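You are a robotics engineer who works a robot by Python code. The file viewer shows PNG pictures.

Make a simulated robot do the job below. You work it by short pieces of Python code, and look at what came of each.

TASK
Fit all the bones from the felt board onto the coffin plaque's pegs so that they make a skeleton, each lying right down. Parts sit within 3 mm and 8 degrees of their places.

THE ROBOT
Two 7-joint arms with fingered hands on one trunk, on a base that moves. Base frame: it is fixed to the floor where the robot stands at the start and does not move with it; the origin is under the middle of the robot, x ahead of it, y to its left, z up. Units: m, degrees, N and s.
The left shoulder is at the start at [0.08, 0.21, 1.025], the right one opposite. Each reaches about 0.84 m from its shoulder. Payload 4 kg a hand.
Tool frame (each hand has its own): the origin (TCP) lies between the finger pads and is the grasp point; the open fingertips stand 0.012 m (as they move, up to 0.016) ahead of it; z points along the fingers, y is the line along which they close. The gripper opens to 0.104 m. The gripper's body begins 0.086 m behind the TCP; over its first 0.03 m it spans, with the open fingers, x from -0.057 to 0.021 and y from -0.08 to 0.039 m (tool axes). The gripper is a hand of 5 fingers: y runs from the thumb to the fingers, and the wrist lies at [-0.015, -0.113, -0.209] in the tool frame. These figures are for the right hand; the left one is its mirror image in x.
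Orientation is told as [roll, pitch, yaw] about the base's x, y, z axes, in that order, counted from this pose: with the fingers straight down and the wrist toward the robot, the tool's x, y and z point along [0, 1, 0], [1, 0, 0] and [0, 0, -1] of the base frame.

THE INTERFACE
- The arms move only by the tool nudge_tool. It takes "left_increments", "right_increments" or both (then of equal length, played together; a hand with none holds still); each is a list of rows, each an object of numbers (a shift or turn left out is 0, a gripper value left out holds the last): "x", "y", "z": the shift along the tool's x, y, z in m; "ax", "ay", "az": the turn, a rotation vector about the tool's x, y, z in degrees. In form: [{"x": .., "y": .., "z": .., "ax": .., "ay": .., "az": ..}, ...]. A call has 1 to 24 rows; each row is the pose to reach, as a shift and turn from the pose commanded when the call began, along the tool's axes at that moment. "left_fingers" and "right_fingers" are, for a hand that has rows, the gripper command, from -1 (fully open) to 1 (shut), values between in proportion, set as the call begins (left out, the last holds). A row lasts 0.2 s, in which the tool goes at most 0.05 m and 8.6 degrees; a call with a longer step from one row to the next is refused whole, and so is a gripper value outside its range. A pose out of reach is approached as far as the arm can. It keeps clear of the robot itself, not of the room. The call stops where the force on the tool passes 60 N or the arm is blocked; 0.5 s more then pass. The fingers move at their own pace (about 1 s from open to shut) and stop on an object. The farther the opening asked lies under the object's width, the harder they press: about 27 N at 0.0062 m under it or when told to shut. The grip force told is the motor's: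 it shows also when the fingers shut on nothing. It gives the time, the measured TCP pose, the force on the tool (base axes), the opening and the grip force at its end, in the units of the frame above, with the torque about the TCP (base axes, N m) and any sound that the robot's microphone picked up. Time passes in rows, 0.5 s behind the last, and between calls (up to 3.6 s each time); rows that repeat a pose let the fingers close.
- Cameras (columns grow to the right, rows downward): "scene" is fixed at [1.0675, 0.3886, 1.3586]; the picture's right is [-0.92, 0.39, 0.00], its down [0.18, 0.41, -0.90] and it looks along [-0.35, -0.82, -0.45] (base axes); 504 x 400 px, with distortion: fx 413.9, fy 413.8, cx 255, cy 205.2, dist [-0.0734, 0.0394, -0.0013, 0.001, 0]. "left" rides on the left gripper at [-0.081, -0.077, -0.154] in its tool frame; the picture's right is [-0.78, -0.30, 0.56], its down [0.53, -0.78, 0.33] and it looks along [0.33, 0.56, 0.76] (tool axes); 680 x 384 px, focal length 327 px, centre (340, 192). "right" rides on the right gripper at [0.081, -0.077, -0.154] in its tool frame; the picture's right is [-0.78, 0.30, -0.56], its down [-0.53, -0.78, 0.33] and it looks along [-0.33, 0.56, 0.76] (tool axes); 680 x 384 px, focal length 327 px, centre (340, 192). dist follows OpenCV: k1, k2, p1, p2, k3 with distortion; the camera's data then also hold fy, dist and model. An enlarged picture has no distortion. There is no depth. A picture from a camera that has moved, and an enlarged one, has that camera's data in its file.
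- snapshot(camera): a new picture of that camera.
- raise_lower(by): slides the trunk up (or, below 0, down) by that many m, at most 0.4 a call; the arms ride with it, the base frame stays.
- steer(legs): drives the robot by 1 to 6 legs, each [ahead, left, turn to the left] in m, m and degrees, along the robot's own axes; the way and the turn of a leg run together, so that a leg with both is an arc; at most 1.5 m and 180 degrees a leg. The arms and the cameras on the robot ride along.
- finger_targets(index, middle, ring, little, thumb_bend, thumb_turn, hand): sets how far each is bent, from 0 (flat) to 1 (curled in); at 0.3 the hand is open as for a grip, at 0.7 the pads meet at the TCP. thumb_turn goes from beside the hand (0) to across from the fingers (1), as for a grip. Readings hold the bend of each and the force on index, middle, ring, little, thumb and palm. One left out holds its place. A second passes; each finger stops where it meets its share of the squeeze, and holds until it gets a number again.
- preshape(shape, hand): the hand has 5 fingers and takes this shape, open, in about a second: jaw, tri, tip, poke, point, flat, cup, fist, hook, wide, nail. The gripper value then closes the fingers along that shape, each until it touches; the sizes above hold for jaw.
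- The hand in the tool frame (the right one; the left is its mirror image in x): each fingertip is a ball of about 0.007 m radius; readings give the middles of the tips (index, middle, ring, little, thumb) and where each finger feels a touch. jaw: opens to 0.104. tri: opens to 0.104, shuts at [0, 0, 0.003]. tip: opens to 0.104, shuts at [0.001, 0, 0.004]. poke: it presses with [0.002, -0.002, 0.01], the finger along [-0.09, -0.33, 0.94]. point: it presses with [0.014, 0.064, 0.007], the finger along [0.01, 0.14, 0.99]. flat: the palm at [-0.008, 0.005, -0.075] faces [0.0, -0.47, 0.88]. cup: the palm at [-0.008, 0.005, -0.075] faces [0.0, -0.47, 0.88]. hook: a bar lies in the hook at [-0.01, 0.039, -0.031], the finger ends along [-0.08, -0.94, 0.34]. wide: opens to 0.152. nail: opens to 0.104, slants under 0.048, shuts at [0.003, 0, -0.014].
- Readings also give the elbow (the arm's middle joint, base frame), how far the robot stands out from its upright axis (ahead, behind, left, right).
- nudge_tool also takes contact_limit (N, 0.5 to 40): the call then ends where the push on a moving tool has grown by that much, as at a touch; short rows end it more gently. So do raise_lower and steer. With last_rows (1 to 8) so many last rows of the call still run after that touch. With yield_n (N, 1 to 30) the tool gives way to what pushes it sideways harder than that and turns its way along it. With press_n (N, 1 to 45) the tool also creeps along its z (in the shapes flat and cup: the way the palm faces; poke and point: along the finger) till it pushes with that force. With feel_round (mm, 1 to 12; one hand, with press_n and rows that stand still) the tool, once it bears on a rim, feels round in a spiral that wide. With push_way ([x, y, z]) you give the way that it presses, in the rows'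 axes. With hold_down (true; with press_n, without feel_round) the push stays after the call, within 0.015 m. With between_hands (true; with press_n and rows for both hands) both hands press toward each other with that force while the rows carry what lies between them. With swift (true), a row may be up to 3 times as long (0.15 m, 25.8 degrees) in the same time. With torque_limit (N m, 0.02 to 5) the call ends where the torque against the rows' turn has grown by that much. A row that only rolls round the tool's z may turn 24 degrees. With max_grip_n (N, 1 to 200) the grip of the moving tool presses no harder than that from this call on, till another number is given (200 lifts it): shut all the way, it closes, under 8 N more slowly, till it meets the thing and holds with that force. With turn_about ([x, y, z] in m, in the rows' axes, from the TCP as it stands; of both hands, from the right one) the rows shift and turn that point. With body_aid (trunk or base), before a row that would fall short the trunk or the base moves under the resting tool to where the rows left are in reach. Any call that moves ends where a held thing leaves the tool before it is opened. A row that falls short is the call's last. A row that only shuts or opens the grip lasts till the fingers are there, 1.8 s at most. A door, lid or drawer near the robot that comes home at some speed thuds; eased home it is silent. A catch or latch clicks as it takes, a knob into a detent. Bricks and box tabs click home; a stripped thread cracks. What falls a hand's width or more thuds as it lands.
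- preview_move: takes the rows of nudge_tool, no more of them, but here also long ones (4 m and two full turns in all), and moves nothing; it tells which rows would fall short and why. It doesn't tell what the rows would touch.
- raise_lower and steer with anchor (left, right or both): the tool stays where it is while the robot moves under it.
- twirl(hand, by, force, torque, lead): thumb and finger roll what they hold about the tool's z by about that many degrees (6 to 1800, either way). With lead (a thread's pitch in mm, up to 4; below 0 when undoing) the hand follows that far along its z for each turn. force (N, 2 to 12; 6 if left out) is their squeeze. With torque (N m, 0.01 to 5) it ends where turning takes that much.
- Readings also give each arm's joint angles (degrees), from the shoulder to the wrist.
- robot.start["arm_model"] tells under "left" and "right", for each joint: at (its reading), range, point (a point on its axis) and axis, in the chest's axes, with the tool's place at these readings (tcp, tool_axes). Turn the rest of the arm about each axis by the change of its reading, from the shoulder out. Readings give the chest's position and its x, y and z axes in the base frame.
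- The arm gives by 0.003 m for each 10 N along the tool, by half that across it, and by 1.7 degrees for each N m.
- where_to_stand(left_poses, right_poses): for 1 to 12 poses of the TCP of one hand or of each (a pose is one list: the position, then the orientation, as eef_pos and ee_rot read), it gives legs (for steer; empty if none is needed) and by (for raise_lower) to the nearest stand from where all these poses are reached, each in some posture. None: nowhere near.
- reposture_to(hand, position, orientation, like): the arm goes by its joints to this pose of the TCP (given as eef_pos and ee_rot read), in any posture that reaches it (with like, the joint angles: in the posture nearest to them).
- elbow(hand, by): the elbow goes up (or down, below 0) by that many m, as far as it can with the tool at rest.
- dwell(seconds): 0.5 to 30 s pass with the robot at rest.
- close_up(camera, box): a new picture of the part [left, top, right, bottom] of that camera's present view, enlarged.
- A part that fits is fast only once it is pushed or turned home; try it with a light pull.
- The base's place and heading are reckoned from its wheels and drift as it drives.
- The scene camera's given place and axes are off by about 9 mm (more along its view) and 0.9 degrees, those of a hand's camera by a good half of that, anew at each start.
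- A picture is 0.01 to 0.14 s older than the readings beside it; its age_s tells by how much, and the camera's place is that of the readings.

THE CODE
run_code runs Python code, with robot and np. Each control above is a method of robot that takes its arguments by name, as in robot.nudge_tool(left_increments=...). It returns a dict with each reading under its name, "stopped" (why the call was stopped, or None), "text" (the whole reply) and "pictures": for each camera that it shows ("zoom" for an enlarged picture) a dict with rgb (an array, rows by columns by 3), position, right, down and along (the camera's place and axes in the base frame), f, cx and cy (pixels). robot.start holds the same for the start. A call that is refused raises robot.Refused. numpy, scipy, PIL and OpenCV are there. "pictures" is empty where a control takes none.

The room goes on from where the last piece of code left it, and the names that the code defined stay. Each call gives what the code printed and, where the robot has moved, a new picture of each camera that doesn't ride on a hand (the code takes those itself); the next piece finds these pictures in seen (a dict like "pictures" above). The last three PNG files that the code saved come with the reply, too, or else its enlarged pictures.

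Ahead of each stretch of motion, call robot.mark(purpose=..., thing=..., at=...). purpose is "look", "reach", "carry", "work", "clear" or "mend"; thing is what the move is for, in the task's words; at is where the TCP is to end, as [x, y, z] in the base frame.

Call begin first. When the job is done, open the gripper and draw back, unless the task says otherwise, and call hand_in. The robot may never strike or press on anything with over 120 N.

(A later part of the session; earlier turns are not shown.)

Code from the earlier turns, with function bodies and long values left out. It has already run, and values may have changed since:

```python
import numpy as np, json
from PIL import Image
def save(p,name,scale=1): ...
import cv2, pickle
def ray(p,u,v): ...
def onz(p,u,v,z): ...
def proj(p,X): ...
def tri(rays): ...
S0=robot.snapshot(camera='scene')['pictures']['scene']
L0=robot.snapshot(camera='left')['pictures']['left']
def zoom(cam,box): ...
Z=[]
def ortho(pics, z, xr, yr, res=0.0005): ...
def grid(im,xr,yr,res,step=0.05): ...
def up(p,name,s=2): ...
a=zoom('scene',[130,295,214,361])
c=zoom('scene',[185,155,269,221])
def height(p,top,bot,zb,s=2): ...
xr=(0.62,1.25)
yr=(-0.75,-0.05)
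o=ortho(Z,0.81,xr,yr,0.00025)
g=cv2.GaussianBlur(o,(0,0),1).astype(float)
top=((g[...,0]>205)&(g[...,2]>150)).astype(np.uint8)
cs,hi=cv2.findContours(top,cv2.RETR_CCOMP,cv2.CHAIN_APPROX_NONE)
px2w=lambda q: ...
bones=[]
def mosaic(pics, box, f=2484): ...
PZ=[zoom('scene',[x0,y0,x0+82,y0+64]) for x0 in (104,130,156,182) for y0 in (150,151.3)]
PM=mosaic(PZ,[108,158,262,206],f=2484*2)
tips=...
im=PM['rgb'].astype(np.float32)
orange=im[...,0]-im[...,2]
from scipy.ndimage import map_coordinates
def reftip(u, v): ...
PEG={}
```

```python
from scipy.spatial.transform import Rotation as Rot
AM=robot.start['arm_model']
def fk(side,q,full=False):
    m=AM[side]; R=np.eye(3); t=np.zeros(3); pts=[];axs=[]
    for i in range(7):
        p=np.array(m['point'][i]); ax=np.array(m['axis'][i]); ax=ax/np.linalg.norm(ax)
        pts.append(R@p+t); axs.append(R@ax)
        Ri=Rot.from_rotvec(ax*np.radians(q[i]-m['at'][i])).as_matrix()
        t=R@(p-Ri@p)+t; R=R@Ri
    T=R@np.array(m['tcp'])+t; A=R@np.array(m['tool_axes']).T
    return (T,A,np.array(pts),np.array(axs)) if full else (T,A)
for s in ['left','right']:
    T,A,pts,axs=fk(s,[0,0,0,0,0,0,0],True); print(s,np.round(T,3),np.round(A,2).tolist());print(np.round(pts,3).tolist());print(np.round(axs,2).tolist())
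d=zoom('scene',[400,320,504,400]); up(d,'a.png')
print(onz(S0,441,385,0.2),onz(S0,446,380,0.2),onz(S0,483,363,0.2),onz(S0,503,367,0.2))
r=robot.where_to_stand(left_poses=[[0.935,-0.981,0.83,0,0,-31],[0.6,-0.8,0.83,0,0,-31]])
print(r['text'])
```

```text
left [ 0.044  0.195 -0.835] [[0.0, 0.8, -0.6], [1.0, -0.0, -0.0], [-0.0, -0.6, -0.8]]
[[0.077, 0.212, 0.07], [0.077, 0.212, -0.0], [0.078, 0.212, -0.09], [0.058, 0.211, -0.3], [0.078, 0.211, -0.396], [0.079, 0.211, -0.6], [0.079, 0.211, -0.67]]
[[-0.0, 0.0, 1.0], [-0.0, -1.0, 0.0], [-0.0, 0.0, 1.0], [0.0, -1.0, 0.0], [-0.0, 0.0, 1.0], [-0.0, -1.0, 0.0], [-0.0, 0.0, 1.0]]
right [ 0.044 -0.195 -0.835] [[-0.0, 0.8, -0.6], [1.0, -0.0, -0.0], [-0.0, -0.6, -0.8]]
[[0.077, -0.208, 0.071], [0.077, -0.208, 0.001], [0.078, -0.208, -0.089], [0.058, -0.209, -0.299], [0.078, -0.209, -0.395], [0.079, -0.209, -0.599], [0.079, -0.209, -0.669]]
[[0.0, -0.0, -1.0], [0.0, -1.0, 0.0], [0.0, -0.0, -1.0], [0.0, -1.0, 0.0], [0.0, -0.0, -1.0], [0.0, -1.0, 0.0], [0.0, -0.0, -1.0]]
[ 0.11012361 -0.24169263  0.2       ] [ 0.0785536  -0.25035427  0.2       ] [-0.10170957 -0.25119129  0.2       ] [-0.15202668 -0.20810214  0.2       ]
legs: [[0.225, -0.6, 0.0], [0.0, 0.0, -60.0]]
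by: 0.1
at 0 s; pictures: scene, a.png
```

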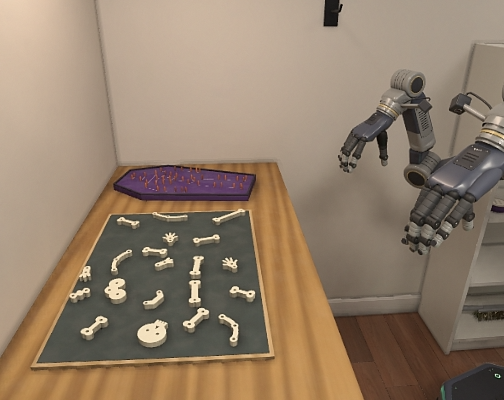

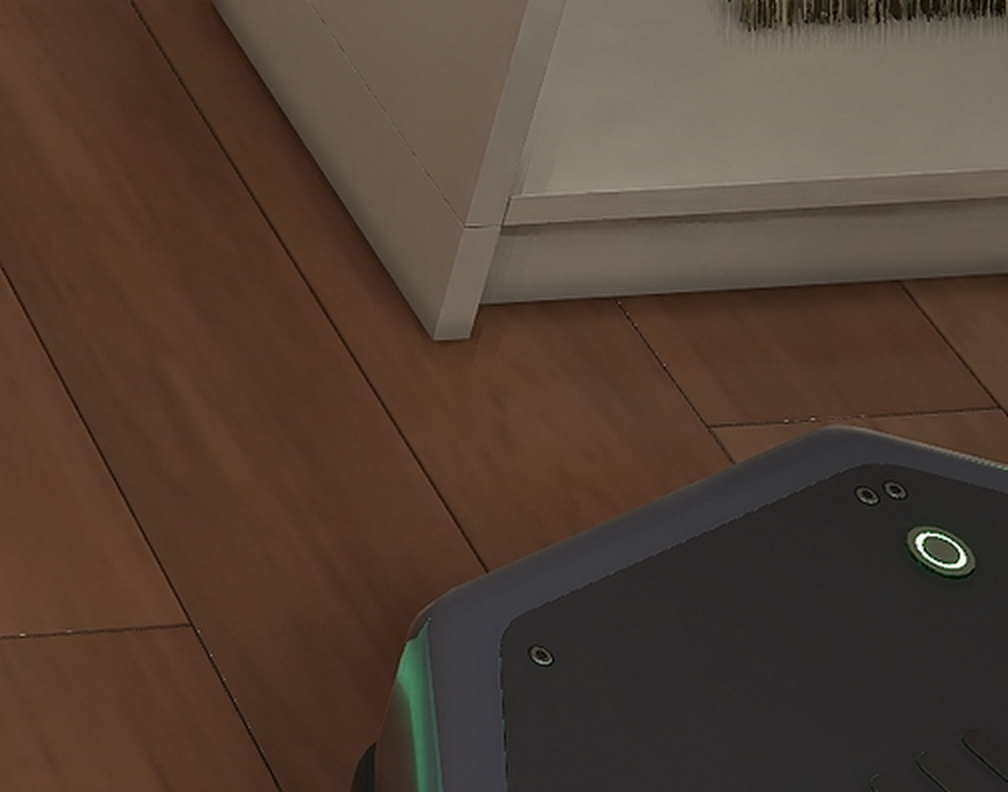

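```python
nT=np.array([0.949,-0.3153]); tT=np.array([0.3153,0.949]); THT=np.degrees(np.arctan2(nT[1],nT[0]))
def tab(P): P=np.asarray(P)[...,:2]; return np.stack([P@nT-0.678,P@tT+0.792],-1)
def untab(q): q=np.asarray(q); return (q[...,0:1]+0.678)*nT+(q[...,1:2]-0.792)*tT
print('shelf front corner',tab(onz(S0,445,354,0)),'shelf back',tab(onz(S0,418,311,0)),'wall foot',tab(onz(S0,340,316,0)))
for nm,uv in [('back corner',(118,165)),('back left',(0,360)),('front right',(277,162.5))]: print(nm,tab(onz(S0,*uv,0.793)))
print('left cam table corner',tab(onz(L0,338,227,0.793)),tab(onz(L0,680,143,0.793)),'foot',tab(onz(L0,470,279,0.0)),tab(onz(L0,680,243,0.06)))
tiles=[]
for i in [1,7,10,17,12,14,16,19]:
    c0=bones[i]['out'].mean(0)
    tiles.append(ortho(Z,0.81,(c0[0]-0.04,c0[0]+0.04),(c0[1]-0.04,c0[1]+0.04),0.0002)[:399,:399])
Image.fromarray(np.vstack([np.hstack(tiles[:4]),np.hstack(tiles[4:])])).save('a.png')
```

```text
shelf front corner [-0.71504081  0.28783852] shelf back [-0.71744023  0.00727183] wall foot [-0.32488996  0.00438695]
back corner [ 0.61349815 -0.02781243]
back left [0.62192309 0.94377286]
front right [-1.35365196e-04  4.71781257e-05]
left cam table corner [0.00537709 1.14993381] [0.00238473 0.74493512] foot [0.02184344 1.13783208] [0.03442889 0.60475229]
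at 0 s; pictures: a.png
```

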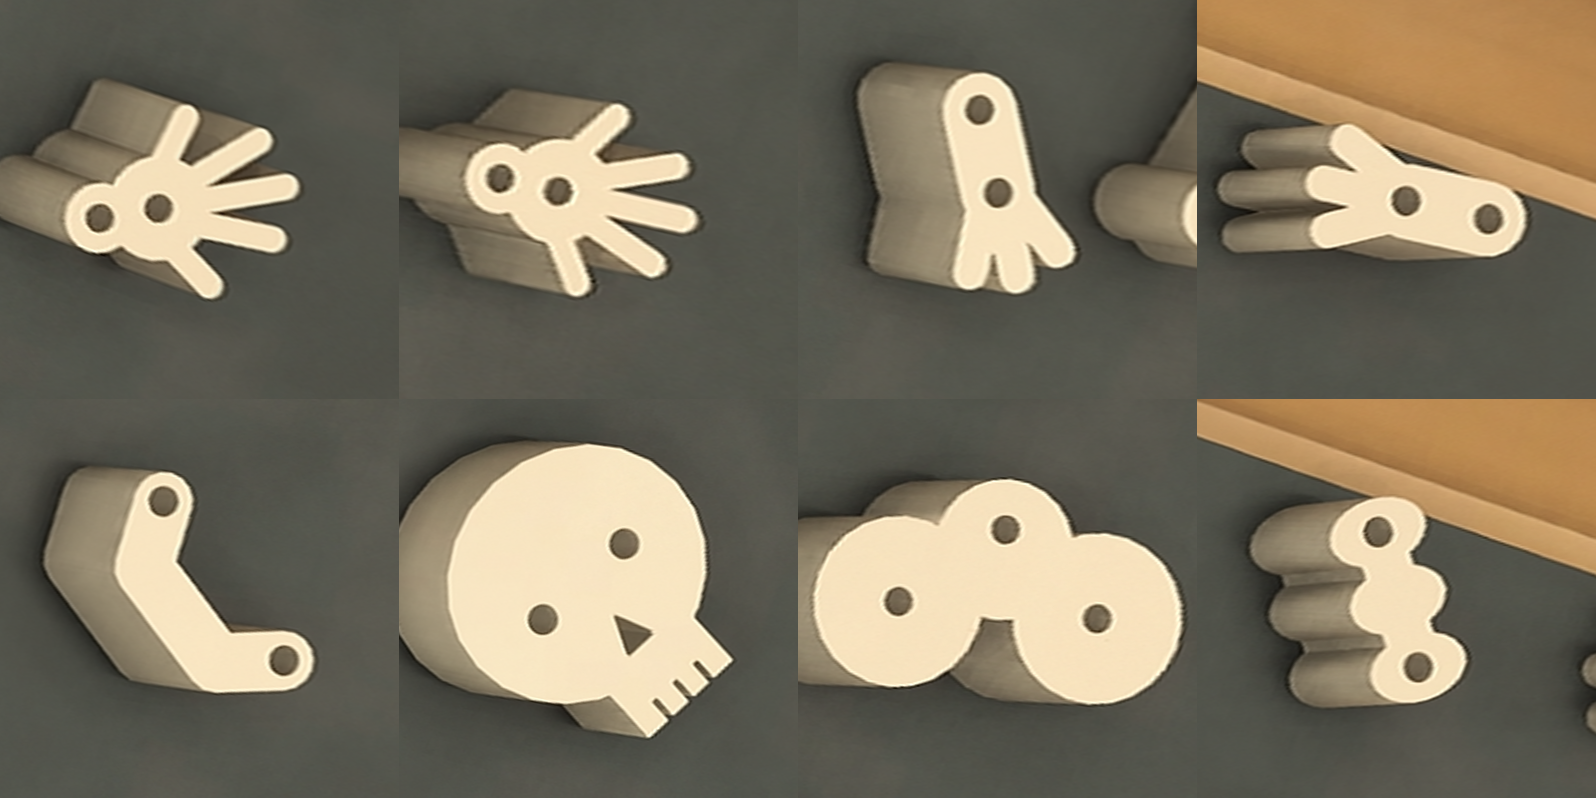

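```python
from scipy.optimize import least_squares
assign=dict(collar=0,handL=1,farmL=2,uarmL=3,rib3=4,thighL=5,rib1=6,handR=7,thighR=8,shinL=9,footR=10,shinR=11,jaw=12,uarmR=13,skull=14,rib2=15,pelvis=16,footL=17,farmR=18,spine=19)
# hole order to match peg order (L..R / proximal..distal)
order={0:[0,1],1:[0,1],2:[0,1],3:[0,1],4:[1,0,2],5:[0,1],6:[0,1,2],7:[1,0],8:[0,1],9:[0,1],10:[1,0],11:[0,1],12:[0,1],13:[0,1],14:[1,2],15:[0,1,2],16:[0,2,1],17:[0,1],18:[0,1],19:[0,1]}
C0=np.array(S0['position'])
def rewarp(P,z0,rv,z1,dc=np.zeros(3)):
    P=np.asarray(P); D=np.concatenate([P,np.full(P.shape[:-1]+(1,),z0)],-1)-C0
    D=D@Rot.from_rotvec(rv).as_matrix().T
    return ((C0+dc)+D*((z1-C0[2]-dc[2])/D[...,2])[...,None])[...,:2]
def dists(H): return np.array([np.linalg.norm(H[i]-H[j]) for i in range(len(H)) for j in range(i)])
def res(x):
    rv=[x[0],x[1],0]; r=[]
    for k,i in assign.items():
        H=rewarp(np.array([bones[i]['holes'][j][0] for j in order[i]]),0.81,rv,0.81)
        P=rewarp(PEG[k],0.828,rv,x[2]); r+=list(dists(H)-dists(P))
        if len(H)==3: r+=[dists(H)[0]-dists(H)[2],dists(P)[0]-dists(P)[2]]
    for u,v in [(2,18),(3,13),(5,8),(9,11)]:
        f=lambda i:dists(rewarp(np.array([h[0] for h in bones[i]['holes']]),0.81,rv,0.81))[0]
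        r.append(f(u)-f(v))
    r=list(np.array(r)*1000/0.25)+[(x[2]-0.825)/0.003]
    return r
s=least_squares(res,[0,0,0.826]); print(np.degrees(s.x[:2]),s.x[2],np.std(s.fun)*0.25)
RV=[s.x[0],s.x[1],0]; ZT=s.x[2]
BH={i:rewarp(np.array([bones[i]['holes'][j][0] for j in order[i]]),0.81,RV,0.81) for i in range(20)}
BO={i:rewarp(bones[i]['out'],0.81,RV,0.81) for i in range(20)}
PG={k:rewarp(v,0.828,RV,ZT) for k,v in PEG.items()}
for k,i in assign.items(): print(k,np.round(dists(BH[i])*1000,1),np.round(dists(PG[k])*1000,1))
def rigid(A,B):
    a0=A.mean(0);b0=B.mean(0);A_=A-a0;B_=B-b0
    th=np.arctan2((A_[:,0]*B_[:,1]-A_[:,1]*B_[:,0]).sum(),(A_*B_).sum())
    R=np.array([[np.cos(th),-np.sin(th)],[np.sin(th),np.cos(th)]]); return R,b0-R@a0,np.degrees(th)
def R2(d): d=np.radians(d); return np.array([[np.cos(d),-np.sin(d)],[np.sin(d),np.cos(d)]])
import matplotlib; matplotlib.use('Agg')
```

```text
[-0.57977819  0.42463059] 0.8238073052037119 0.18043586825871352
collar [89.9] [90.3]
handL [12.3] [12.3]
farmL [35.9] [35.9]
uarmL [51.2] [51.]
rib3 [35.8 65.6 35.8] [35.6 65.5 35.7]
thighL [59.3] [59.4]
rib1 [49.3 94.4 49.4] [49.  94.5 49.7]
handR [12.4] [12.3]
thighR [59.5] [59.4]
shinL [43.] [43.]
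footR [17.4] [17.5]
shinR [43.] [43.]
jaw [40.9] [40.9]
uarmR [51.4] [51.2]
skull [22.6] [22.6]
rib2 [42.4 79.8 42.4] [42.5 79.7 42.3]
pelvis [26.3 41.1 26.3] [26.2 41.1 26.3]
footL [17.5] [17.3]
farmR [35.9] [36.]
spine [28.7] [28.7]
Traceback (most recent call last):
  File "code11", line 34, in <module>
    import matplotlib; matplotlib.use('Agg')
    ^^^^^^^^^^^^^^^^^
ModuleNotFoundError: No module named 'matplotlib'
at 0 s; pictures: none, as the robot has not moved
```

```python
ang=lambda v:np.degrees(np.arctan2(v[1],v[0]))
wrap=lambda a:(a+180)%360-180
# plaque frame: X toward the head, Y to the left
mid=lambda k:(PG[k][0]+PG[k][-1])/2
PO=mid('pelvis'); PTH=ang(mid('skull')-mid('pelvis')); print(PO,PTH)
topl=lambda P:(np.asarray(P)-PO)@R2(PTH)
for k in PG: print(k,np.round(topl(PG[k])*1000,1).tolist())
def layout(extra=None,name='a.png',sc=3600):
    im=np.full((900,1600,3),(90,40,110),np.uint8)
    f=lambda q:np.stack([800-sc*(q[...,0]-0.02),450+sc*q[...,1]],-1)
    for k,i in assign.items():
        best=None
        for H in (BH[i],BH[i][::-1]):
            R,t,th=rigid(H,PG[k]); e=np.abs(H@R.T+t-PG[k]).max()
            O=topl(BO[i]@R.T+t)
            sc_=e*1000+(O[:,0].mean()*100 if k in('jaw',) else -O[:,0].mean()*100 if k=='skull' else 0)+(5 if (H is not BH[i] and k[:4] in('hand','foot')) else 0)
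            if best is None or sc_<best[0]: best=(sc_,O,H,th)
        BH[i]=best[2]
        cv2.fillPoly(im,[np.int32(f(best[1]))],(240,230,200))
    for k in PG:
        for q in f(topl(PG[k])): cv2.circle(im,tuple(np.int32(q)),int(0.0025*sc),(230,100,20),-1)
    for q in (extra or []): cv2.circle(im,tuple(np.int32(f(np.array(q)))),int(0.007*sc),(0,255,255),2)
    Image.fromarray(im).save(name)
layout()
for k,i in assign.items(): print(k,i,'turn',round(rigid(BH[i],PG[k])[2]),np.round(tab(BH[i].mean(0)),3),np.round(tab(PG[k].mean(0)),3))
```

```text
[ 0.74789067 -0.92725668] -31.597677387170023
skull [[209.5, 11.3], [209.7, -11.3]]
jaw [[173.6, 20.5], [173.7, -20.4]]
collar [[141.5, 45.2], [142.0, -45.2]]
rib1 [[106.6, 47.2], [121.1, 0.4], [107.1, -47.3]]
rib2 [[82.9, 39.9], [97.5, 0.0], [83.4, -39.9]]
rib3 [[59.9, 32.8], [73.9, 0.0], [59.8, -32.8]]
spine [[54.4, 0.1], [25.7, -0.0]]
pelvis [[-0.1, 20.5], [-16.4, -0.1], [0.1, -20.5]]
uarmL [[131.1, 75.4], [83.2, 92.9]]
farmL [[58.5, 94.7], [22.7, 92.1]]
handL [[0.6, 89.3], [-11.7, 88.0]]
uarmR [[132.4, -75.4], [84.3, -93.0]]
farmR [[59.4, -94.2], [23.5, -91.4]]
handR [[1.4, -88.6], [-10.9, -87.6]]
thighL [[-37.2, 27.5], [-96.3, 33.7]]
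shinL [[-119.0, 33.6], [-162.0, 31.4]]
footL [[-185.5, 27.2], [-190.3, 43.7]]
thighR [[-36.8, -27.9], [-95.9, -34.1]]
shinR [[-118.7, -34.1], [-161.6, -32.1]]
footR [[-185.1, -28.0], [-190.4, -44.6]]
collar 0 turn -138 [0.195 0.422] [0.462 0.115]
handL 1 turn -125 [0.194 0.682] [0.339 0.235]
farmL 2 turn -162 [0.178 0.785] [0.385 0.23 ]
uarmL 3 turn 133 [0.259 0.554] [0.448 0.205]
rib3 4 turn 149 [0.207 0.891] [0.387 0.133]
thighL 5 turn 76 [0.279 0.676] [0.266 0.193]
rib1 6 turn -87 [0.37  0.411] [0.433 0.122]
handR 7 turn -114 [0.353 0.551] [0.299 0.063]
thighR 8 turn 81 [0.279 0.775] [0.252 0.133]
shinL 9 turn -64 [0.273 0.86 ] [0.195 0.212]
footR 10 turn 27 [0.363 0.662] [0.133 0.155]
shinR 11 turn -3 [0.387 0.603] [0.18  0.148]
jaw 12 turn 21 [0.367 0.79 ] [0.493 0.108]
uarmR 13 turn 37 [0.484 0.438] [0.41  0.041]
skull 14 turn 106 [0.353 0.895] [0.528 0.1  ]
rib2 15 turn 1 [0.465 0.64 ] [0.41  0.128]
pelvis 16 turn 154 [0.453 0.756] [0.319 0.149]
footL 17 turn -3 [0.535 0.678] [0.149 0.225]
farmR 18 turn 103 [0.468 0.87 ] [0.343 0.048]
spine 19 turn 131 [0.526 0.765] [0.363 0.139]
at 0 s; pictures: a.png
```

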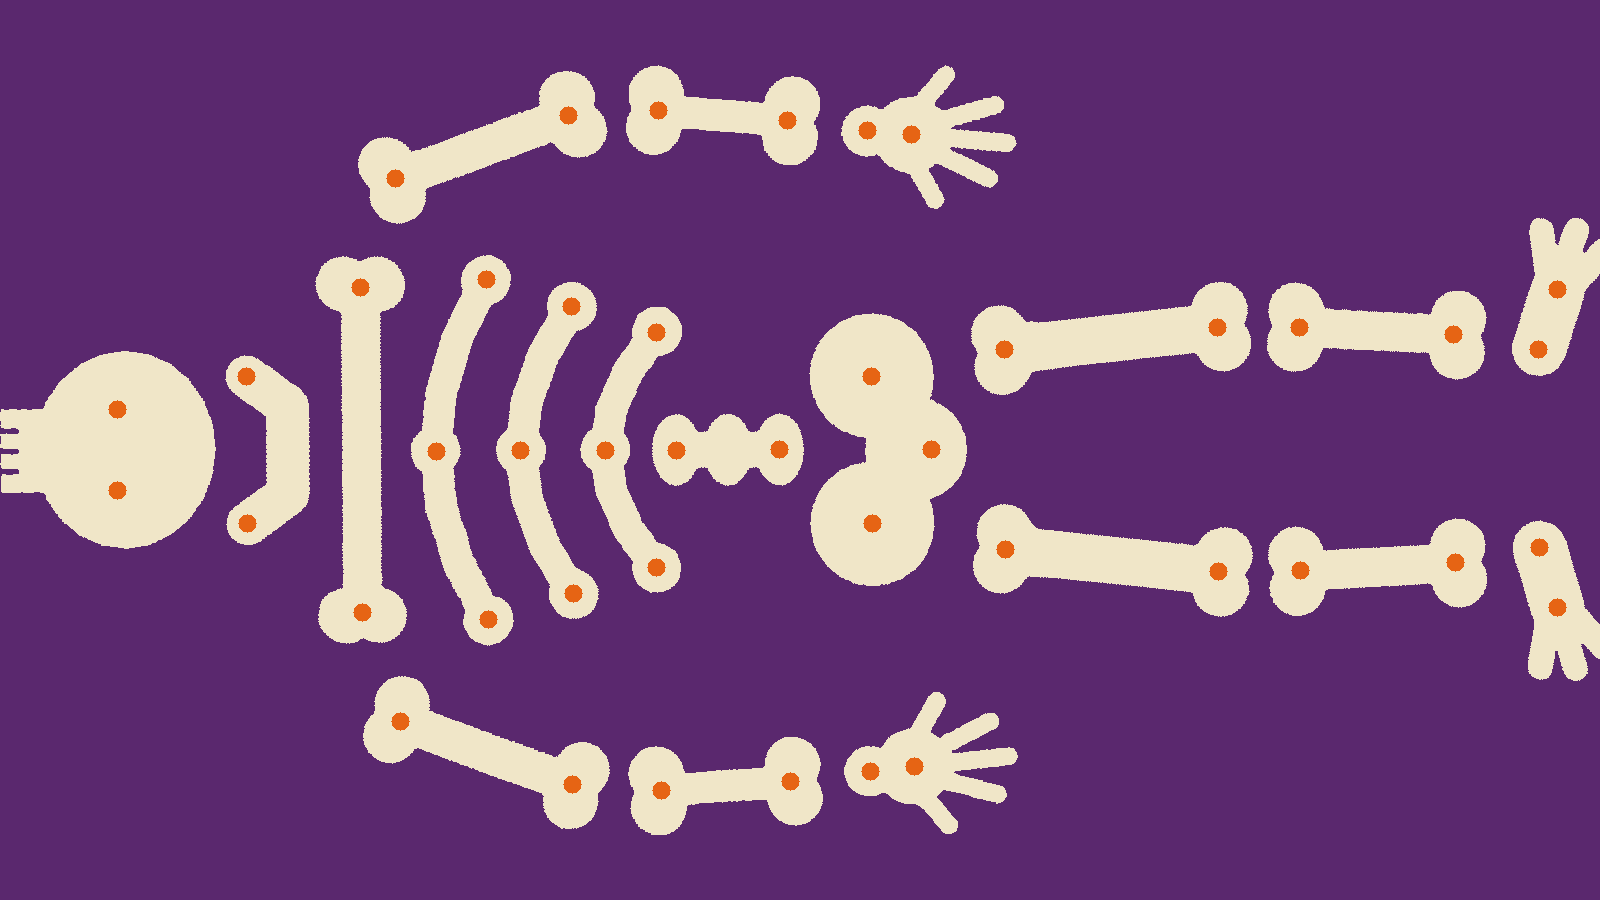

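```python
BH[14]=BH[14][::-1]
def tiles_of(cam,box,z=4):
    w=680/z;h=384/z
    nx=max(1,int(np.ceil((box[2]-box[0]-w)/(w*0.88)))+1); ny=max(1,int(np.ceil((box[3]-box[1]-h)/(h*0.82)))+1)
    xs=np.linspace(box[0],box[2]-w,nx) if nx>1 else [(box[0]+box[2]-w)/2]; ys=np.linspace(box[1],box[3]-h,ny) if ny>1 else [(box[1]+box[3]-h)/2]
    return [zoom(cam,[np.clip(x,0,680-w),np.clip(y,0,384-h),np.clip(x,0,680-w)+w,np.clip(y,0,384-h)+h]) for x in xs for y in ys]
import time
t0=time.time()
LZ0=tiles_of('left',[410,0,600,90],5); RZ0=tiles_of('right',[290,0,500,135],5)
print(time.time()-t0,len(LZ0),len(RZ0),LZ0[0]['rgb'].shape,LZ0[0]['f'])
xr=(0.65,1.2);yr=(-0.8,-0.05)
o=np.maximum(ortho(LZ0,0.81,xr,yr,0.0005),ortho(RZ0,0.81,xr,yr,0.0005))
for i in range(20):
    q=np.stack([(yr[1]-BO[i][:,1])/0.0005,(xr[1]-BO[i][:,0])/0.0005],-1); cv2.polylines(o,[np.int32(q)],True,(255,0,0),1)
Image.fromarray(grid(o,xr,yr,0.0005)).save('a.png')
```

```text
5.282696723937988 4 4 (384, 680, 3) 1633.0
at 0 s; pictures: a.png
```

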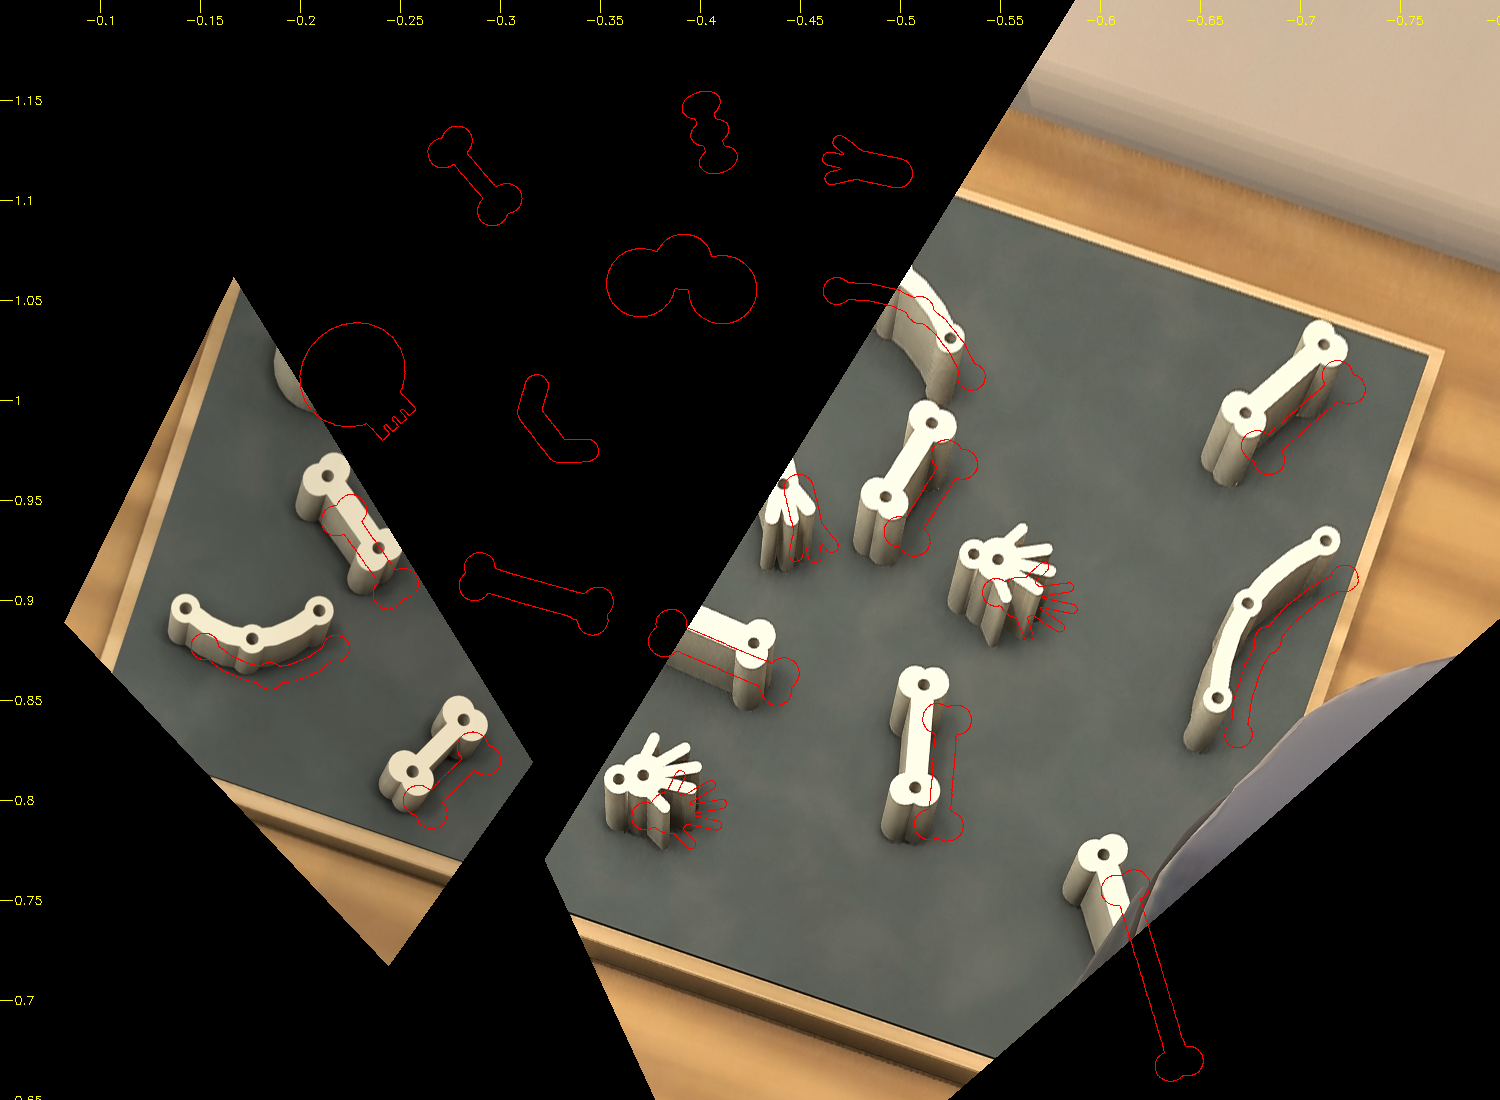

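```python
def camR(p):
    M=np.stack([p['right'],p['down'],p['along']],1); U,_,Vt=np.linalg.svd(M); return U@Vt
def find_holes(pics,z,xr,yr,res=0.00025,show=None):
    o=ortho(pics,z,xr,yr,res); g=cv2.GaussianBlur(o,(0,0),0.8).astype(float)
    lum=g.mean(2); 
    white=(g[...,2]>0.62*g[...,0])&(lum>120)
    if white.sum()<50: return []
    th=0.83*np.percentile(lum[white],90)
    top=(white&(lum>th)).astype(np.uint8)
    cs,hi=cv2.findContours(top,cv2.RETR_CCOMP,cv2.CHAIN_APPROX_NONE); out=[]
    for j,c2 in enumerate(cs):
        if hi[0,j,3]>=0 and len(c2)>20:
            (u,v),(d1,d2),_=cv2.fitEllipse(c2)
            if 0.0052<d1*res and d2*res<0.0082 and d2/d1<1.2 and cv2.contourArea(c2)>0.93*np.pi*d1*d2/4:
                out.append([xr[1]-v*res,yr[1]-u*res,z])
    return np.array(out)
allH=[(i,j) for i in range(20) for j in range(len(BH[i]))]
Harr=np.array([BH[i][j] for i,j in allH])
obs=[]
def ndir(p,X): d=(np.asarray(X)-np.array(p['position']))@camR(p); return d[...,:2]/d[...,2:]
for nm,pics in (('left',LZ0),('right',RZ0)):
    for X in find_holes(pics,0.81,(0.65,1.2),(-0.8,-0.05)):
        d=np.linalg.norm(Harr+[0.019,0.011]-X[:2],axis=1); k=d.argmin()
        if d[k]<0.005: obs.append((nm,pics[0],k,ndir(pics[0],X)))
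print(len(obs))
H3=rewarp(Harr,0.81,-np.array(RV),0.81)   # raw scene rays
def res2(x):
    z=x[0]; rv=np.array(RV)+np.array([0,0,x[1]]); 
    M=rewarp(H3,0.81,RV,z,x[2:5]); M=(M-C0[:2]-x[2:4])@R2(np.degrees(x[1])).T+C0[:2]+x[2:4]
    r=[x[1]/np.radians(0.5)]+list(x[2:5]/0.006)+list(x[5:8]/0.003)+list(x[8:11]/np.radians(0.3))+list(x[11:14]/0.003)+list(x[14:17]/np.radians(0.3))
    for nm,p,k,n in obs:
        e=x[5:11] if nm=='left' else x[11:17]
        R=Rot.from_rotvec(e[3:]).as_matrix()@camR(p); d=(np.r_[M[k],z]-p['position']-e[:3])@R
        r+=list((d[:2]/d[2]-n)/0.0004)
    return np.array(r)
s=least_squares(res2,np.r_[0.81,np.zeros(16)],x_scale=0.001); x=s.x
print(np.round(x,4),np.std(s.fun[16:]),np.round(s.fun[:16],1)); print(np.sqrt(np.diag(np.linalg.inv(s.jac.T@s.jac)))[:5])
```

```text
23
[ 8.224e-01  1.000e-04 -1.600e-03 -1.500e-03  9.000e-04  6.000e-04
  2.100e-03 -3.200e-03 -6.800e-03  3.300e-03 -6.000e-03 -2.000e-04
 -1.800e-03  2.900e-03  1.500e-03 -8.000e-04  5.000e-03] 0.504792367083008 [ 0.  -0.3 -0.2  0.2  0.2  0.7 -1.1 -1.3  0.6 -1.1 -0.1 -0.6  1.   0.3
 -0.2  1. ]
[0.00301166 0.00303143 0.00439905 0.00423098 0.00232335]
at 0 s; pictures: none, as the robot has not moved
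```

```python
ZB=x[0]; dC=x[2:5].copy(); k_=(C0[2]+dC[2]-ZB)/(C0[2]-0.81)
upd=lambda P:(np.asarray(P)-C0[:2])*k_+C0[:2]+dC[:2]
BH={i:upd(v) for i,v in BH.items()}; BO={i:upd(v) for i,v in BO.items()}; PG={k:upd(v) for k,v in PG.items()}
ZT=C0[2]+dC[2]-(C0[2]-ZT)*k_; print(k_,ZB,ZT)
Rs=Rot.from_rotvec(RV).as_matrix()
def fixS(p):
    q=dict(p); q['position']=C0+dC
    for a_ in('right','down','along'): q[a_]=Rs@np.array(p[a_])
    return q
S1=fixS(S0); ZTAB=ZB-0.012-0.006
e0=onz(S1,277,162.5,ZTAB)[:2]; e1=onz(S1,365,398,ZTAB)[:2]
tT=(e1-e0)/np.linalg.norm(e1-e0); nT=np.array([tT[1],-tT[0]]); THT=ang(nT); print(e0,e1,THT)
def tab(P): P=np.asarray(P)[...,:2]-e0; return np.stack([P@nT,P@tT],-1)
def untab(q): q=np.asarray(q,float); return e0+q[...,0:1]*nT+q[...,1:2]*tT
print('robot',tab([0,0]),'shelf front corner',tab(onz(S1,445,354,0)),'shelf back',tab(onz(S1,418,311,0)),'wall foot',tab(onz(S1,340,316,0)))
for nm,uv in [('back corner',(118,165)),('back left',(0,360))]: print(nm,tab(onz(S1,*uv,ZTAB)))
print('left cam edge',tab(onz(L0,338,227,ZTAB)),tab(onz(L0,680,143,ZTAB)))
PO=mid('pelvis'); PTH=ang(mid('skull')-mid('pelvis'))
for k,i in assign.items(): print(k,i,np.round(dists(BH[i])*1000,1),'turn',round(rigid(BH[i],PG[k])[2]),np.round(tab(BH[i].mean(0)),3),np.round(tab(PG[k].mean(0)),3),'axis',round(ang(BH[i][-1]-BH[i][0])-THT),round(ang(PG[k][-1]-PG[k][0])-THT))
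```

```text
0.9791063107851162 0.822400937450051 0.8359197571099415
[ 0.37764195 -0.99297968] [0.72780208 0.0453422 ] -18.635988599306202
robot [-0.67515256  0.82023845] shelf front corner [-0.72921969  0.28038896] shelf back [-0.73273462 -0.00799864] wall foot [-0.33300225 -0.00745685]
back corner [ 0.62151274 -0.0197658 ]
back left [0.61700001 0.97455677]
left cam edge [0.00198863 1.17366048] [0.00084679 0.77983031]
collar 0 [88.] turn -138 [0.199 0.475] [0.462 0.176] axis 36 -103
handL 1 [12.] turn -125 [0.196 0.73 ] [0.341 0.293] axis -62 173
farmL 2 [35.1] turn -162 [0.18 0.83] [0.386 0.287] axis -26 171
uarmL 3 [50.2] turn 133 [0.261 0.604] [0.447 0.264] axis 14 147
rib3 4 [35.1 64.3 35.1] turn 149 [0.209 0.934] [0.388 0.193] axis 108 -103
thighL 5 [58.1] turn 76 [0.28  0.723] [0.269 0.251] axis 85 161
rib1 6 [48.2 92.4 48.4] turn -87 [0.37  0.465] [0.433 0.182] axis -16 -103
handR 7 [12.1] turn -114 [0.353 0.601] [0.302 0.124] axis -84 162
thighR 8 [58.3] turn 81 [0.28 0.82] [0.256 0.192] axis 92 173
shinL 9 [42.1] turn -64 [0.273 0.904] [0.199 0.269] axis -126 170
footR 10 [17.1] turn 27 [0.363 0.711] [0.139 0.213] axis -148 -121
shinR 11 [42.1] turn -3 [0.386 0.652] [0.185 0.206] axis 167 164
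jaw 12 [40.1] turn 21 [0.365 0.836] [0.492 0.169] axis -124 -103
uarmR 13 [50.3] turn 37 [0.482 0.492] [0.411 0.103] axis 150 187
skull 14 [22.1] turn -74 [0.352 0.938] [0.526 0.161] axis -29 -102
rib2 15 [41.6 78.1 41.5] turn 1 [0.462 0.689] [0.41  0.188] axis -104 -103
pelvis 16 [25.7 40.2 25.7] turn 154 [0.45  0.802] [0.321 0.208] axis 104 -103
footL 17 [17.1] turn -3 [0.53  0.727] [0.155 0.282] axis 96 93
farmR 18 [35.2] turn 103 [0.464 0.914] [0.346 0.109] axis 59 163
spine 19 [28.1] turn 131 [0.521 0.812] [0.365 0.198] axis 36 167
at 0 s; pictures: none, as the robot has not moved
```

```python
Rz=lambda d:Rot.from_euler('z',d,degrees=True).as_matrix()
Ry=lambda d:Rot.from_euler('y',d,degrees=True).as_matrix()
Rx=lambda d:Rot.from_euler('x',d,degrees=True).as_matrix()
TD=np.array([[0,1,0],[1,0,0],[0,0,-1]],float)
def toolR(yaw,tilt=0): return Rz(yaw)@TD@Ry(tilt)
A0=fk('left',[0]*7)[1]; U_,_,V_=np.linalg.svd(A0); A0=U_@V_
WL=A0.T@(np.array([0.079,0.211,-0.6])-fk('left',[0]*7)[0]); print(WL)
SH=np.array([0.0774,0.2117,0.0]); RNG=np.array(AM['left']['range'])
Lu=np.hypot(0.3,0.02); off=np.degrees(np.arctan2(0.02,0.3))
def ik_all(T,A,sw=np.arange(-20,125,5.)):
    # chest frame, left arm; swivel 0 = elbow down, + = out to the left
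    W=T-A@WL; v=W-SH; d=np.linalg.norm(v)
    if d>0.598: return None,d
    q4=2*np.degrees(np.arccos(d/(2*Lu)))-2*off
    w0=np.array([-0.02,0,-0.3])+Ry(-q4)@np.array([0.02,0,-0.3]); u0=w0/np.linalg.norm(w0)
    el0=np.array([-0.02,0,-0.3]); n0=el0-u0*(el0@u0); n0/=np.linalg.norm(n0)
    u=v/d; dn=np.array([0,0,-1.])+u*u[2]; dn/=np.linalg.norm(dn); lf=np.cross(u,dn)
    n=np.cos(np.radians(sw))[:,None]*dn+np.sin(np.radians(sw))[:,None]*lf
    R3=np.stack([np.tile(u,(len(sw),1)),n,np.cross(u,n)],2)@np.stack([u0,n0,np.cross(u0,n0)],0)
    q2=np.arccos(R3[:,2,2]); q1=np.arctan2(-R3[:,1,2],-R3[:,0,2]); q3=np.arctan2(-R3[:,2,1],R3[:,2,0])
    Rw=np.transpose(R3@Ry(-q4),(0,2,1))@A@A0.T
    q6=-np.arccos(np.clip(Rw[:,2,2],-1,1)); q5=np.arctan2(Rw[:,1,2],Rw[:,0,2]); q7=np.arctan2(Rw[:,2,1],-Rw[:,2,0])
    Q=np.degrees(np.stack([q1,q2,q3,np.full_like(q1,np.radians(q4)),q5,q6,q7],1))
    return np.c_[Q,SH+R3@el0,sw],d
T,A=fk('left',AM['left']['at']); U_,_,V_=np.linalg.svd(A); print(np.round(ik_all(T,U_@V_,np.array([0,5,10.]))[0],2))
def score(pt,yaw,stand,z=0.822,tilt=0):
    a0,b0,h,dz=stand
    T=Rz(-h)@np.array([pt[0]-a0,pt[1]-b0,z-1.026-dz]); Q,d=ik_all(T,toolR(yaw-h,tilt))
    if Q is None: return -99,d,None
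    m=np.minimum(Q[:,:7]-RNG[:,0],RNG[:,1]-Q[:,:7]).min(1)
    m=np.where(Q[:,9]+1.026+dz>0.92,m,-50); i=m.argmax()
    return m[i],d,Q[i]
G={}
for k,i in assign.items():
    ax=ang(PG[k][-1]-PG[k][0])-THT; turn=rigid(BH[i],PG[k])[2]
    if k[:3]=='rib': pl=[-13+s_*20+f for s_ in(1,-1) for f in(0,180)]
    elif k=='pelvis': pl=[-13,44,-70,77,-103,110,-136,167]
    elif k=='skull': pl=[-13,-60,-103,34]
    else: pl=[ax+90,ax-90]
    sym=k[:4] in('coll','uarm','farm','thig','shin','spin')
    G[k]=[(round(wrap(p-turn+f)),round(wrap(p))) for p in pl for f in ((0,180) if sym else (0,))]
bs=np.arange(0.36,1.3,0.02)
def rng(pt,yaw,h=-55,dz=0.1,a0=-0.305):
    ok=[b for b in bs if score(pt,yaw,(a0,b,h,dz))[0]>10]
    return (round(ok[0],2),round(ok[-1],2)) if ok else None
for k,i in assign.items():
    out=[]
    for pk,pl in G[k]:
        r1=rng(tab(BH[i].mean(0)),pk); r2=rng(tab(PG[k].mean(0)),pl)
        if r1 and r2: out.append(f"{pk}/{pl}: {r1[0]}-{r1[1]} | {r2[0]}-{r2[1]}")
    print(k,out)
```

```text
[ 0.01528468 -0.11345743 -0.20929403]
Traceback (most recent call last):
  File "code16", line 26, in <module>
    T,A=fk('left',AM['left']['at']); U_,_,V_=np.linalg.svd(A); print(np.round(ik_all(T,U_@V_,np.array([0,5,10.]))[0],2))
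                                                                     ~~~~~~~~^^^^^^^^^^^^^^^^^^^^^^^^^^^^^^^^^^^^^^^^^^
TypeError: unsupported operand type(s) for *: 'NoneType' and 'float'
at 0 s; pictures: none, as the robot has not moved
```

```python
def ik_all(T,A,sw=np.arange(-20,125,5.)):
    W=T+A@WL; v=W-SH; d=np.linalg.norm(v)
    if d>0.598: return None,d
    q4=2*np.degrees(np.arccos(d/(2*Lu)))-2*off
    w0=np.array([-0.02,0,-0.3])+Ry(-q4)@np.array([0.02,0,-0.3]); u0=w0/np.linalg.norm(w0)
    el0=np.array([-0.02,0,-0.3]); n0=el0-u0*(el0@u0); n0/=np.linalg.norm(n0)
    u=v/d; dn=np.array([0,0,-1.])+u*u[2]; dn/=np.linalg.norm(dn); lf=np.cross(u,dn)
    n=np.cos(np.radians(sw))[:,None]*dn+np.sin(np.radians(sw))[:,None]*lf
    R3=np.stack([np.tile(u,(len(sw),1)),n,np.cross(u,n)],2)@np.stack([u0,n0,np.cross(u0,n0)],0)
    q2=np.arccos(R3[:,2,2]); q1=np.arctan2(-R3[:,1,2],-R3[:,0,2]); q3=np.arctan2(-R3[:,2,1],R3[:,2,0])
    Rw=np.transpose(R3@Ry(-q4),(0,2,1))@A@A0.T
    q6=-np.arccos(np.clip(Rw[:,2,2],-1,1)); q5=np.arctan2(Rw[:,1,2],Rw[:,0,2]); q7=np.arctan2(Rw[:,2,1],-Rw[:,2,0])
    Q=np.degrees(np.stack([q1,q2,q3,np.full_like(q1,np.radians(q4)),q5,q6,q7],1))
    return np.c_[Q,SH+R3@el0,sw],d
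T,A=fk('left',AM['left']['at']); U_,_,V_=np.linalg.svd(A); print(np.round(ik_all(T,U_@V_,np.array([0,5,10.]))[0],2))
def score(pt,yaw,stand,z=0.822,tilt=0):
    a0,b0,h,dz=stand
    T=Rz(-h)@np.array([pt[0]-a0,pt[1]-b0,z-1.026-dz]); Q,d=ik_all(T,toolR(yaw-h,tilt))
    if Q is None: return -99,d,None
    m=np.minimum(Q[:,:7]-RNG[:,0],RNG[:,1]-Q[:,:7]).min(1)
    m=np.where(Q[:,9]+1.026+dz>0.92,m,-50); i=m.argmax()
    return m[i],d,Q[i]
G={}
for k,i in assign.items():
    ax=ang(PG[k][-1]-PG[k][0])-THT; turn=rigid(BH[i],PG[k])[2]
    if k[:3]=='rib': pl=[-13+s_*20+f for s_ in(1,-1) for f in(0,180)]
    elif k=='pelvis': pl=[-13,44,-70,77,-103,110,-136,167]
    elif k=='skull': pl=[-13,-60,-103,34]
    else: pl=[ax+90,ax-90]
    sym=k[:4] in('coll','uarm','farm','thig','shin','spin')
    G[k]=[(round(wrap(p-turn+f)),round(wrap(p))) for p in pl for f in ((0,180) if sym else (0,))]
bs=np.arange(0.36,1.3,0.02)
def rng(pt,yaw,h=-55,dz=0.1,a0=-0.305):
    ok=[b for b in bs if score(pt,yaw,(a0,b,h,dz))[0]>10]
    return (round(ok[0],2),round(ok[-1],2)) if ok else None
for k,i in assign.items():
    out=[]
    for pk,pl in G[k]:
        r1=rng(tab(BH[i].mean(0)),pk); r2=rng(tab(PG[k].mean(0)),pl)
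        if r1 and r2: out.append(f"{pk}/{pl}: {r1[0]}-{r1[1]} | {r2[0]}-{r2[1]}")
    print(k,out)
```

```text
[[-2.6100e+01  8.8610e+01 -0.0000e+00  5.9660e+01 -1.6760e+01 -1.1319e+02
   1.4670e+01  3.5000e-01  8.0000e-02 -3.0000e-02  0.0000e+00]
 [-2.3610e+01  8.8710e+01 -4.4000e+00  5.9660e+01 -1.1370e+01 -1.1380e+02
   1.7300e+01  3.5000e-01  9.0000e-02 -3.0000e-02  5.0000e+00]
 [-2.1140e+01  8.8990e+01 -8.7800e+00  5.9660e+01 -5.9400e+00 -1.1417e+02
   1.9990e+01  3.6000e-01  1.1000e-01 -3.0000e-02  1.0000e+01]]
collar ['126/-13: 0.48-0.7 | 0.36-0.54', '-54/-13: 0.56-1.04 | 0.36-0.54']
handL ['28/-97: 0.68-1.18 | 0.36-0.7', '-152/83: 0.7-1.14 | 0.36-0.54']
farmL ['64/-99: 0.72-1.2 | 0.36-0.62', '-116/-99: 0.88-1.28 | 0.36-0.62', '-116/81: 0.88-1.28 | 0.36-0.5', '64/81: 0.72-1.2 | 0.36-0.5']
uarmL ['-76/57: 0.68-1.12 | 0.36-0.48', '104/57: 0.44-0.48 | 0.36-0.48']
rib3 ['-142/7: 0.92-1.28 | 0.36-0.58', '178/-33: 0.82-1.26 | 0.36-0.64']
thighL ['175/-109: 0.6-0.94 | 0.36-0.7', '-5/-109: 0.74-1.2 | 0.36-0.7', '-5/71: 0.74-1.2 | 0.36-0.58', '175/71: 0.6-0.94 | 0.36-0.58']
rib1 ['94/7: 0.36-0.64 | 0.36-0.54', '54/-33: 0.36-0.76 | 0.36-0.58']
handR ['6/-108: 0.56-1.02 | 0.36-0.54']
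thighR ['-178/-97: 0.66-1.08 | 0.36-0.68', '2/-97: 0.82-1.28 | 0.36-0.68', '2/83: 0.82-1.28 | 0.42-0.46', '-178/83: 0.66-1.08 | 0.42-0.46']
shinL ['-36/-100: 0.96-1.28 | 0.36-0.8', '144/-100: 0.4-1.02 | 0.36-0.8']
footR ['-58/-31: 0.36-1.18 | 0.36-0.78', '122/149: 0.36-0.68 | 0.36-0.56']
shinR ['-103/-106: 0.44-0.98 | 0.36-0.74', '77/-106: 0.38-0.88 | 0.36-0.74', '77/74: 0.38-0.88 | 0.52-0.52', '-103/74: 0.44-0.98 | 0.52-0.52']
jaw ['-34/-13: 0.46-1.28 | 0.36-0.48']
uarmR ['60/-83: 0.36-0.64 | 0.36-0.46']
skull ['61/-13: 0.38-1.24 | 0.36-0.42']
rib2 ['6/7: 0.36-1.02 | 0.36-0.56', '-34/-33: 0.36-1.06 | 0.36-0.62']
pelvis ['-77/77: 0.62-1.1 | 0.36-0.48', '103/-103: 0.44-0.82 | 0.36-0.62', '70/-136: 0.36-0.96 | 0.36-0.52']
footL ['6/3: 0.38-0.96 | 0.36-0.8']
farmR ['-31/-107: 0.58-1.28 | 0.36-0.48', '-31/73: 0.58-1.28 | 0.36-0.38']
spine ['-54/-103: 0.68-1.04 | 0.36-0.56', '-54/77: 0.68-1.04 | 0.36-0.44']
at 0 s; pictures: none, as the robot has not moved
```

```python
def opts(k,i):
    ax=ang(PG[k][-1]-PG[k][0])-THT; turn=rigid(BH[i],PG[k])[2]
    if k[:3]=='rib': pl=[-13+s_*20+f for s_ in(1,-1) for f in(0,180)]
    elif k=='pelvis': pl=[-13,44,-70,77,-103,110,-136,167]
    elif k=='skull': pl=[-13,-60,-103,34]
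    else: pl=[ax+90,ax-90]
    sym=k[:4] in('coll','uarm','farm','thig','shin','spin')
    return [(round(wrap(p-turn+f)),round(wrap(p))) for p in pl for f in ((0,180) if sym else (0,))]
def sc2(pt,yaw,st):
    m,d,Q=score(pt,yaw,st); return min(m,(0.597-d)*1000)
resu=[]
for h in (-25,-35,-45,-55):
  for dz in (0.1,0.15,0.2):
    for b0 in (0.36,0.42,0.48):
        st=(-0.305,b0,h,dz); both=[];pl=[]
        for k,i in assign.items():
            o_=[(sc2(tab(BH[i].mean(0)),a_,st),sc2(tab(PG[k].mean(0)),b_,st)) for a_,b_ in opts(k,i)]
            if max(min(v) for v in o_)>8: both.append(k)
            if max(v[1] for v in o_)<=8: pl.append(k)
        resu.append((len(both),st,both,pl))
for r_ in sorted(resu,key=lambda r:-r[0])[:14]: print(r_[0],r_[1],'not both:',[k for k in assign if k not in r_[2]],'no place:',r_[3])
```

```text
12 (-0.305, 0.36, -45, 0.2) not both: ['rib3', 'shinL', 'jaw', 'uarmR', 'skull', 'footL', 'farmR', 'spine'] no place: ['uarmR', 'skull']
12 (-0.305, 0.42, -55, 0.2) not both: ['rib3', 'shinL', 'jaw', 'uarmR', 'skull', 'footL', 'farmR', 'spine'] no place: ['uarmR', 'skull']
12 (-0.305, 0.48, -55, 0.2) not both: ['uarmL', 'rib3', 'jaw', 'uarmR', 'skull', 'pelvis', 'farmR', 'spine'] no place: ['uarmL', 'jaw', 'uarmR', 'skull', 'farmR']
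11 (-0.305, 0.42, -45, 0.2) not both: ['uarmL', 'rib3', 'jaw', 'uarmR', 'skull', 'pelvis', 'footL', 'farmR', 'spine'] no place: ['uarmL', 'jaw', 'uarmR', 'skull', 'farmR']
11 (-0.305, 0.48, -45, 0.2) not both: ['collar', 'uarmL', 'handR', 'jaw', 'uarmR', 'skull', 'pelvis', 'farmR', 'spine'] no place: ['collar', 'uarmL', 'handR', 'jaw', 'uarmR', 'skull', 'farmR', 'spine']
11 (-0.305, 0.36, -55, 0.2) not both: ['rib3', 'thighR', 'shinL', 'jaw', 'skull', 'pelvis', 'footL', 'farmR', 'spine'] no place: []
10 (-0.305, 0.42, -35, 0.1) not both: ['farmL', 'uarmL', 'thighL', 'thighR', 'jaw', 'uarmR', 'skull', 'pelvis', 'farmR', 'spine'] no place: ['uarmL', 'jaw', 'uarmR', 'skull', 'farmR']
10 (-0.305, 0.36, -35, 0.2) not both: ['uarmL', 'rib3', 'shinL', 'jaw', 'uarmR', 'skull', 'pelvis', 'footL', 'farmR', 'spine'] no place: ['uarmL', 'jaw', 'uarmR', 'skull', 'farmR', 'spine']
10 (-0.305, 0.42, -55, 0.1) not both: ['collar', 'handL', 'farmL', 'rib3', 'thighL', 'handR', 'thighR', 'jaw', 'farmR', 'spine'] no place: []
10 (-0.305, 0.42, -55, 0.15) not both: ['collar', 'handL', 'farmL', 'rib3', 'thighL', 'handR', 'jaw', 'skull', 'farmR', 'spine'] no place: ['skull']
9 (-0.305, 0.36, -35, 0.15) not both: ['uarmL', 'rib3', 'thighL', 'shinL', 'jaw', 'uarmR', 'skull', 'pelvis', 'footL', 'farmR', 'spine'] no place: ['uarmL', 'jaw', 'uarmR', 'skull', 'farmR']
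9 (-0.305, 0.48, -45, 0.1) not both: ['handL', 'farmL', 'uarmL', 'rib3', 'thighL', 'thighR', 'jaw', 'uarmR', 'skull', 'farmR', 'spine'] no place: ['uarmL', 'jaw', 'uarmR', 'skull', 'farmR']
9 (-0.305, 0.36, -45, 0.15) not both: ['collar', 'handL', 'farmL', 'rib3', 'handR', 'shinL', 'jaw', 'skull', 'footL', 'farmR', 'spine'] no place: ['skull']
8 (-0.305, 0.36, -25, 0.1) not both: ['collar', 'uarmL', 'rib3', 'thighL', 'thighR', 'jaw', 'uarmR', 'skull', 'pelvis', 'footL', 'farmR', 'spine'] no place: ['collar', 'uarmL', 'jaw', 'uarmR', 'skull', 'farmR', 'spine']
at 0 s; pictures: none, as the robot has not moved
```

```python
def orth(A): U_,_,V_=np.linalg.svd(A); return U_@V_
def rpy(A): return Rot.from_matrix(orth(A)@TD.T).as_euler('xyz',degrees=True)
def Rof(e): return Rot.from_euler('xyz',e,degrees=True).as_matrix()@TD
for q in ([0,-35,0,65,0,-20,0],[-10,-35,25,65,0,-20,0],[-10,-35,25,65,60,-20,-60],[-10,-35,25,70,75,-5,-75]):
    T,A,pts,_=fk('right',q,True); print(q,'tcp',np.round(T,3),'rpy',np.round(rpy(A),1),'elbow',np.round(pts[3],3),'wrist',np.round(pts[5],3),'cam',np.round(T+A@[0.081,-0.077,-0.154],3),'fing',np.round(T+A@[0,0.07,0],3))
```

```text
[0, -35, 0, 65, 0, -20, 0] tcp [ 0.064 -0.194 -0.721] rpy [-0.1 26.9 -0. ] elbow [-0.11  -0.209 -0.234] wrist [ 0.057 -0.209 -0.484] cam [ 0.065 -0.113 -0.549] fing [ 0.126 -0.194 -0.753]
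[-10, -35, 25, 65, 0, -20, 0] tcp [ 0.066 -0.37  -0.703] rpy [-15.4  23.5 -17.2] elbow [-0.108 -0.233 -0.235] wrist [ 0.057 -0.324 -0.469] cam [ 0.082 -0.251 -0.556] fing [ 0.127 -0.389 -0.731]
[-10, -35, 25, 65, 60, -20, -60] tcp [ 0.113 -0.307 -0.701] rpy [ 1.3 15.2 -2.6] elbow [-0.108 -0.233 -0.235] wrist [ 0.057 -0.325 -0.469] cam [ 0.083 -0.228 -0.53 ] fing [ 0.18  -0.31  -0.719]
[-10, -35, 25, 70, 75, -5, -75] tcp [ 0.183 -0.362 -0.664] rpy [-10.2   1.1  -8.2] elbow [-0.108 -0.233 -0.235] wrist [ 0.078 -0.324 -0.453] cam [ 0.125 -0.246 -0.525] fing [ 0.252 -0.372 -0.665]
at 0 s; pictures: none, as the robot has not moved
```

```python
robot.mark(purpose='reach',thing='first bone (thigh) on the felt board',at=[0.885,-0.40,0.86])
r=robot.raise_lower(by=0.13); print(r['stopped'],r['chest position'])
q=[-5,-35,12,65,0,-20,0]; T,A=fk('right',q)
CH=np.array(r['chest position']); CA=np.array(r['chest axes']).T
r=robot.reposture_to(hand='right',position=list(CH+CA@T),orientation=list(rpy(CA@A)),like=q); print(r['stopped'])
r=robot.preshape(shape='tip',hand='left'); print(r['text']); last=r
up(zoom('scene',[385,130,504,260]),'a.png'); save(robot.snapshot(camera='left')['pictures']['left'],'left.png',1.5)
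```

```text
None [0.0036, -0.0037, 1.1559]
None
clock: 7.3
left_eef_pos: [0.5915, -0.0013, 1.1813]
left_ee_rot: [0.1, 0.1, -0.1]
left_ft_force: [-0.5, 0.1, 0.6]
left_torque: [0.05, 0.05, 0.0]
left_finger_gap: 0.0979
left_grasp_force: 0.0
left_shape: tip
left_bend: [0.31, 0.92, 0.93, 0.92, 0.33, 0.97]
left_finger forces: [0.1, 0.1, 0.0, 0.0, 0.0, 0.0]
left_fingertips: [[0.0002, 0.0575, 0.0022], [0.0085, -0.0031, -0.0461], [0.0245, -0.0067, -0.053], [0.0363, -0.0097, -0.0562], [0.0, -0.0591, 0.0012]]
left_joint angles: [-23.6, 88.6, -4.6, 59.3, -11.2, -113.5, 17.5]
left_elbow: [0.3583, 0.0921, 1.1316]
right_eef_pos: [0.069, -0.282, 0.4358]
right_ee_rot: [-7.4, 26.5, -8.4]
right_ft_force: [-0.3, 0.0, 0.6]
right_torque: [0.01, 0.0, 0.01]
right_finger_gap: 0.1037
right_grasp_force: 0.0
right_shape: jaw
right_bend: [0.3, 0.3, 0.3, 0.3, 0.3, 0.97]
right_finger forces: [0.0, 0.0, 0.0, 0.0, 0.0, 0.0]
right_fingertips: [[0.0054, 0.058, 0.0033], [-0.0113, 0.0593, 0.0043], [-0.0281, 0.059, -0.0005], [-0.0433, 0.057, -0.0192], [-0.0003, -0.0589, 0.0026]]
right_joint angles: [-5.1, -35.0, 12.5, 65.2, 1.2, -20.4, -1.2]
right_elbow: [-0.1095, -0.2232, 0.9188]
trunk travel left (down, up): [-0.53, 0.31]
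robot x, y, heading: [0.0009, -0.0007, -0.1]
stands out: [0.659, 0.27, 0.294, 0.342]
chest position: [0.0016, -0.0009, 1.1549]
chest axes: [[1.0, 0.0, -0.0015], [0.0, 1.0, 0.0008], [0.0015, -0.0008, 1.0]]
at 8 s; pictures: scene, a.png, left.png
```

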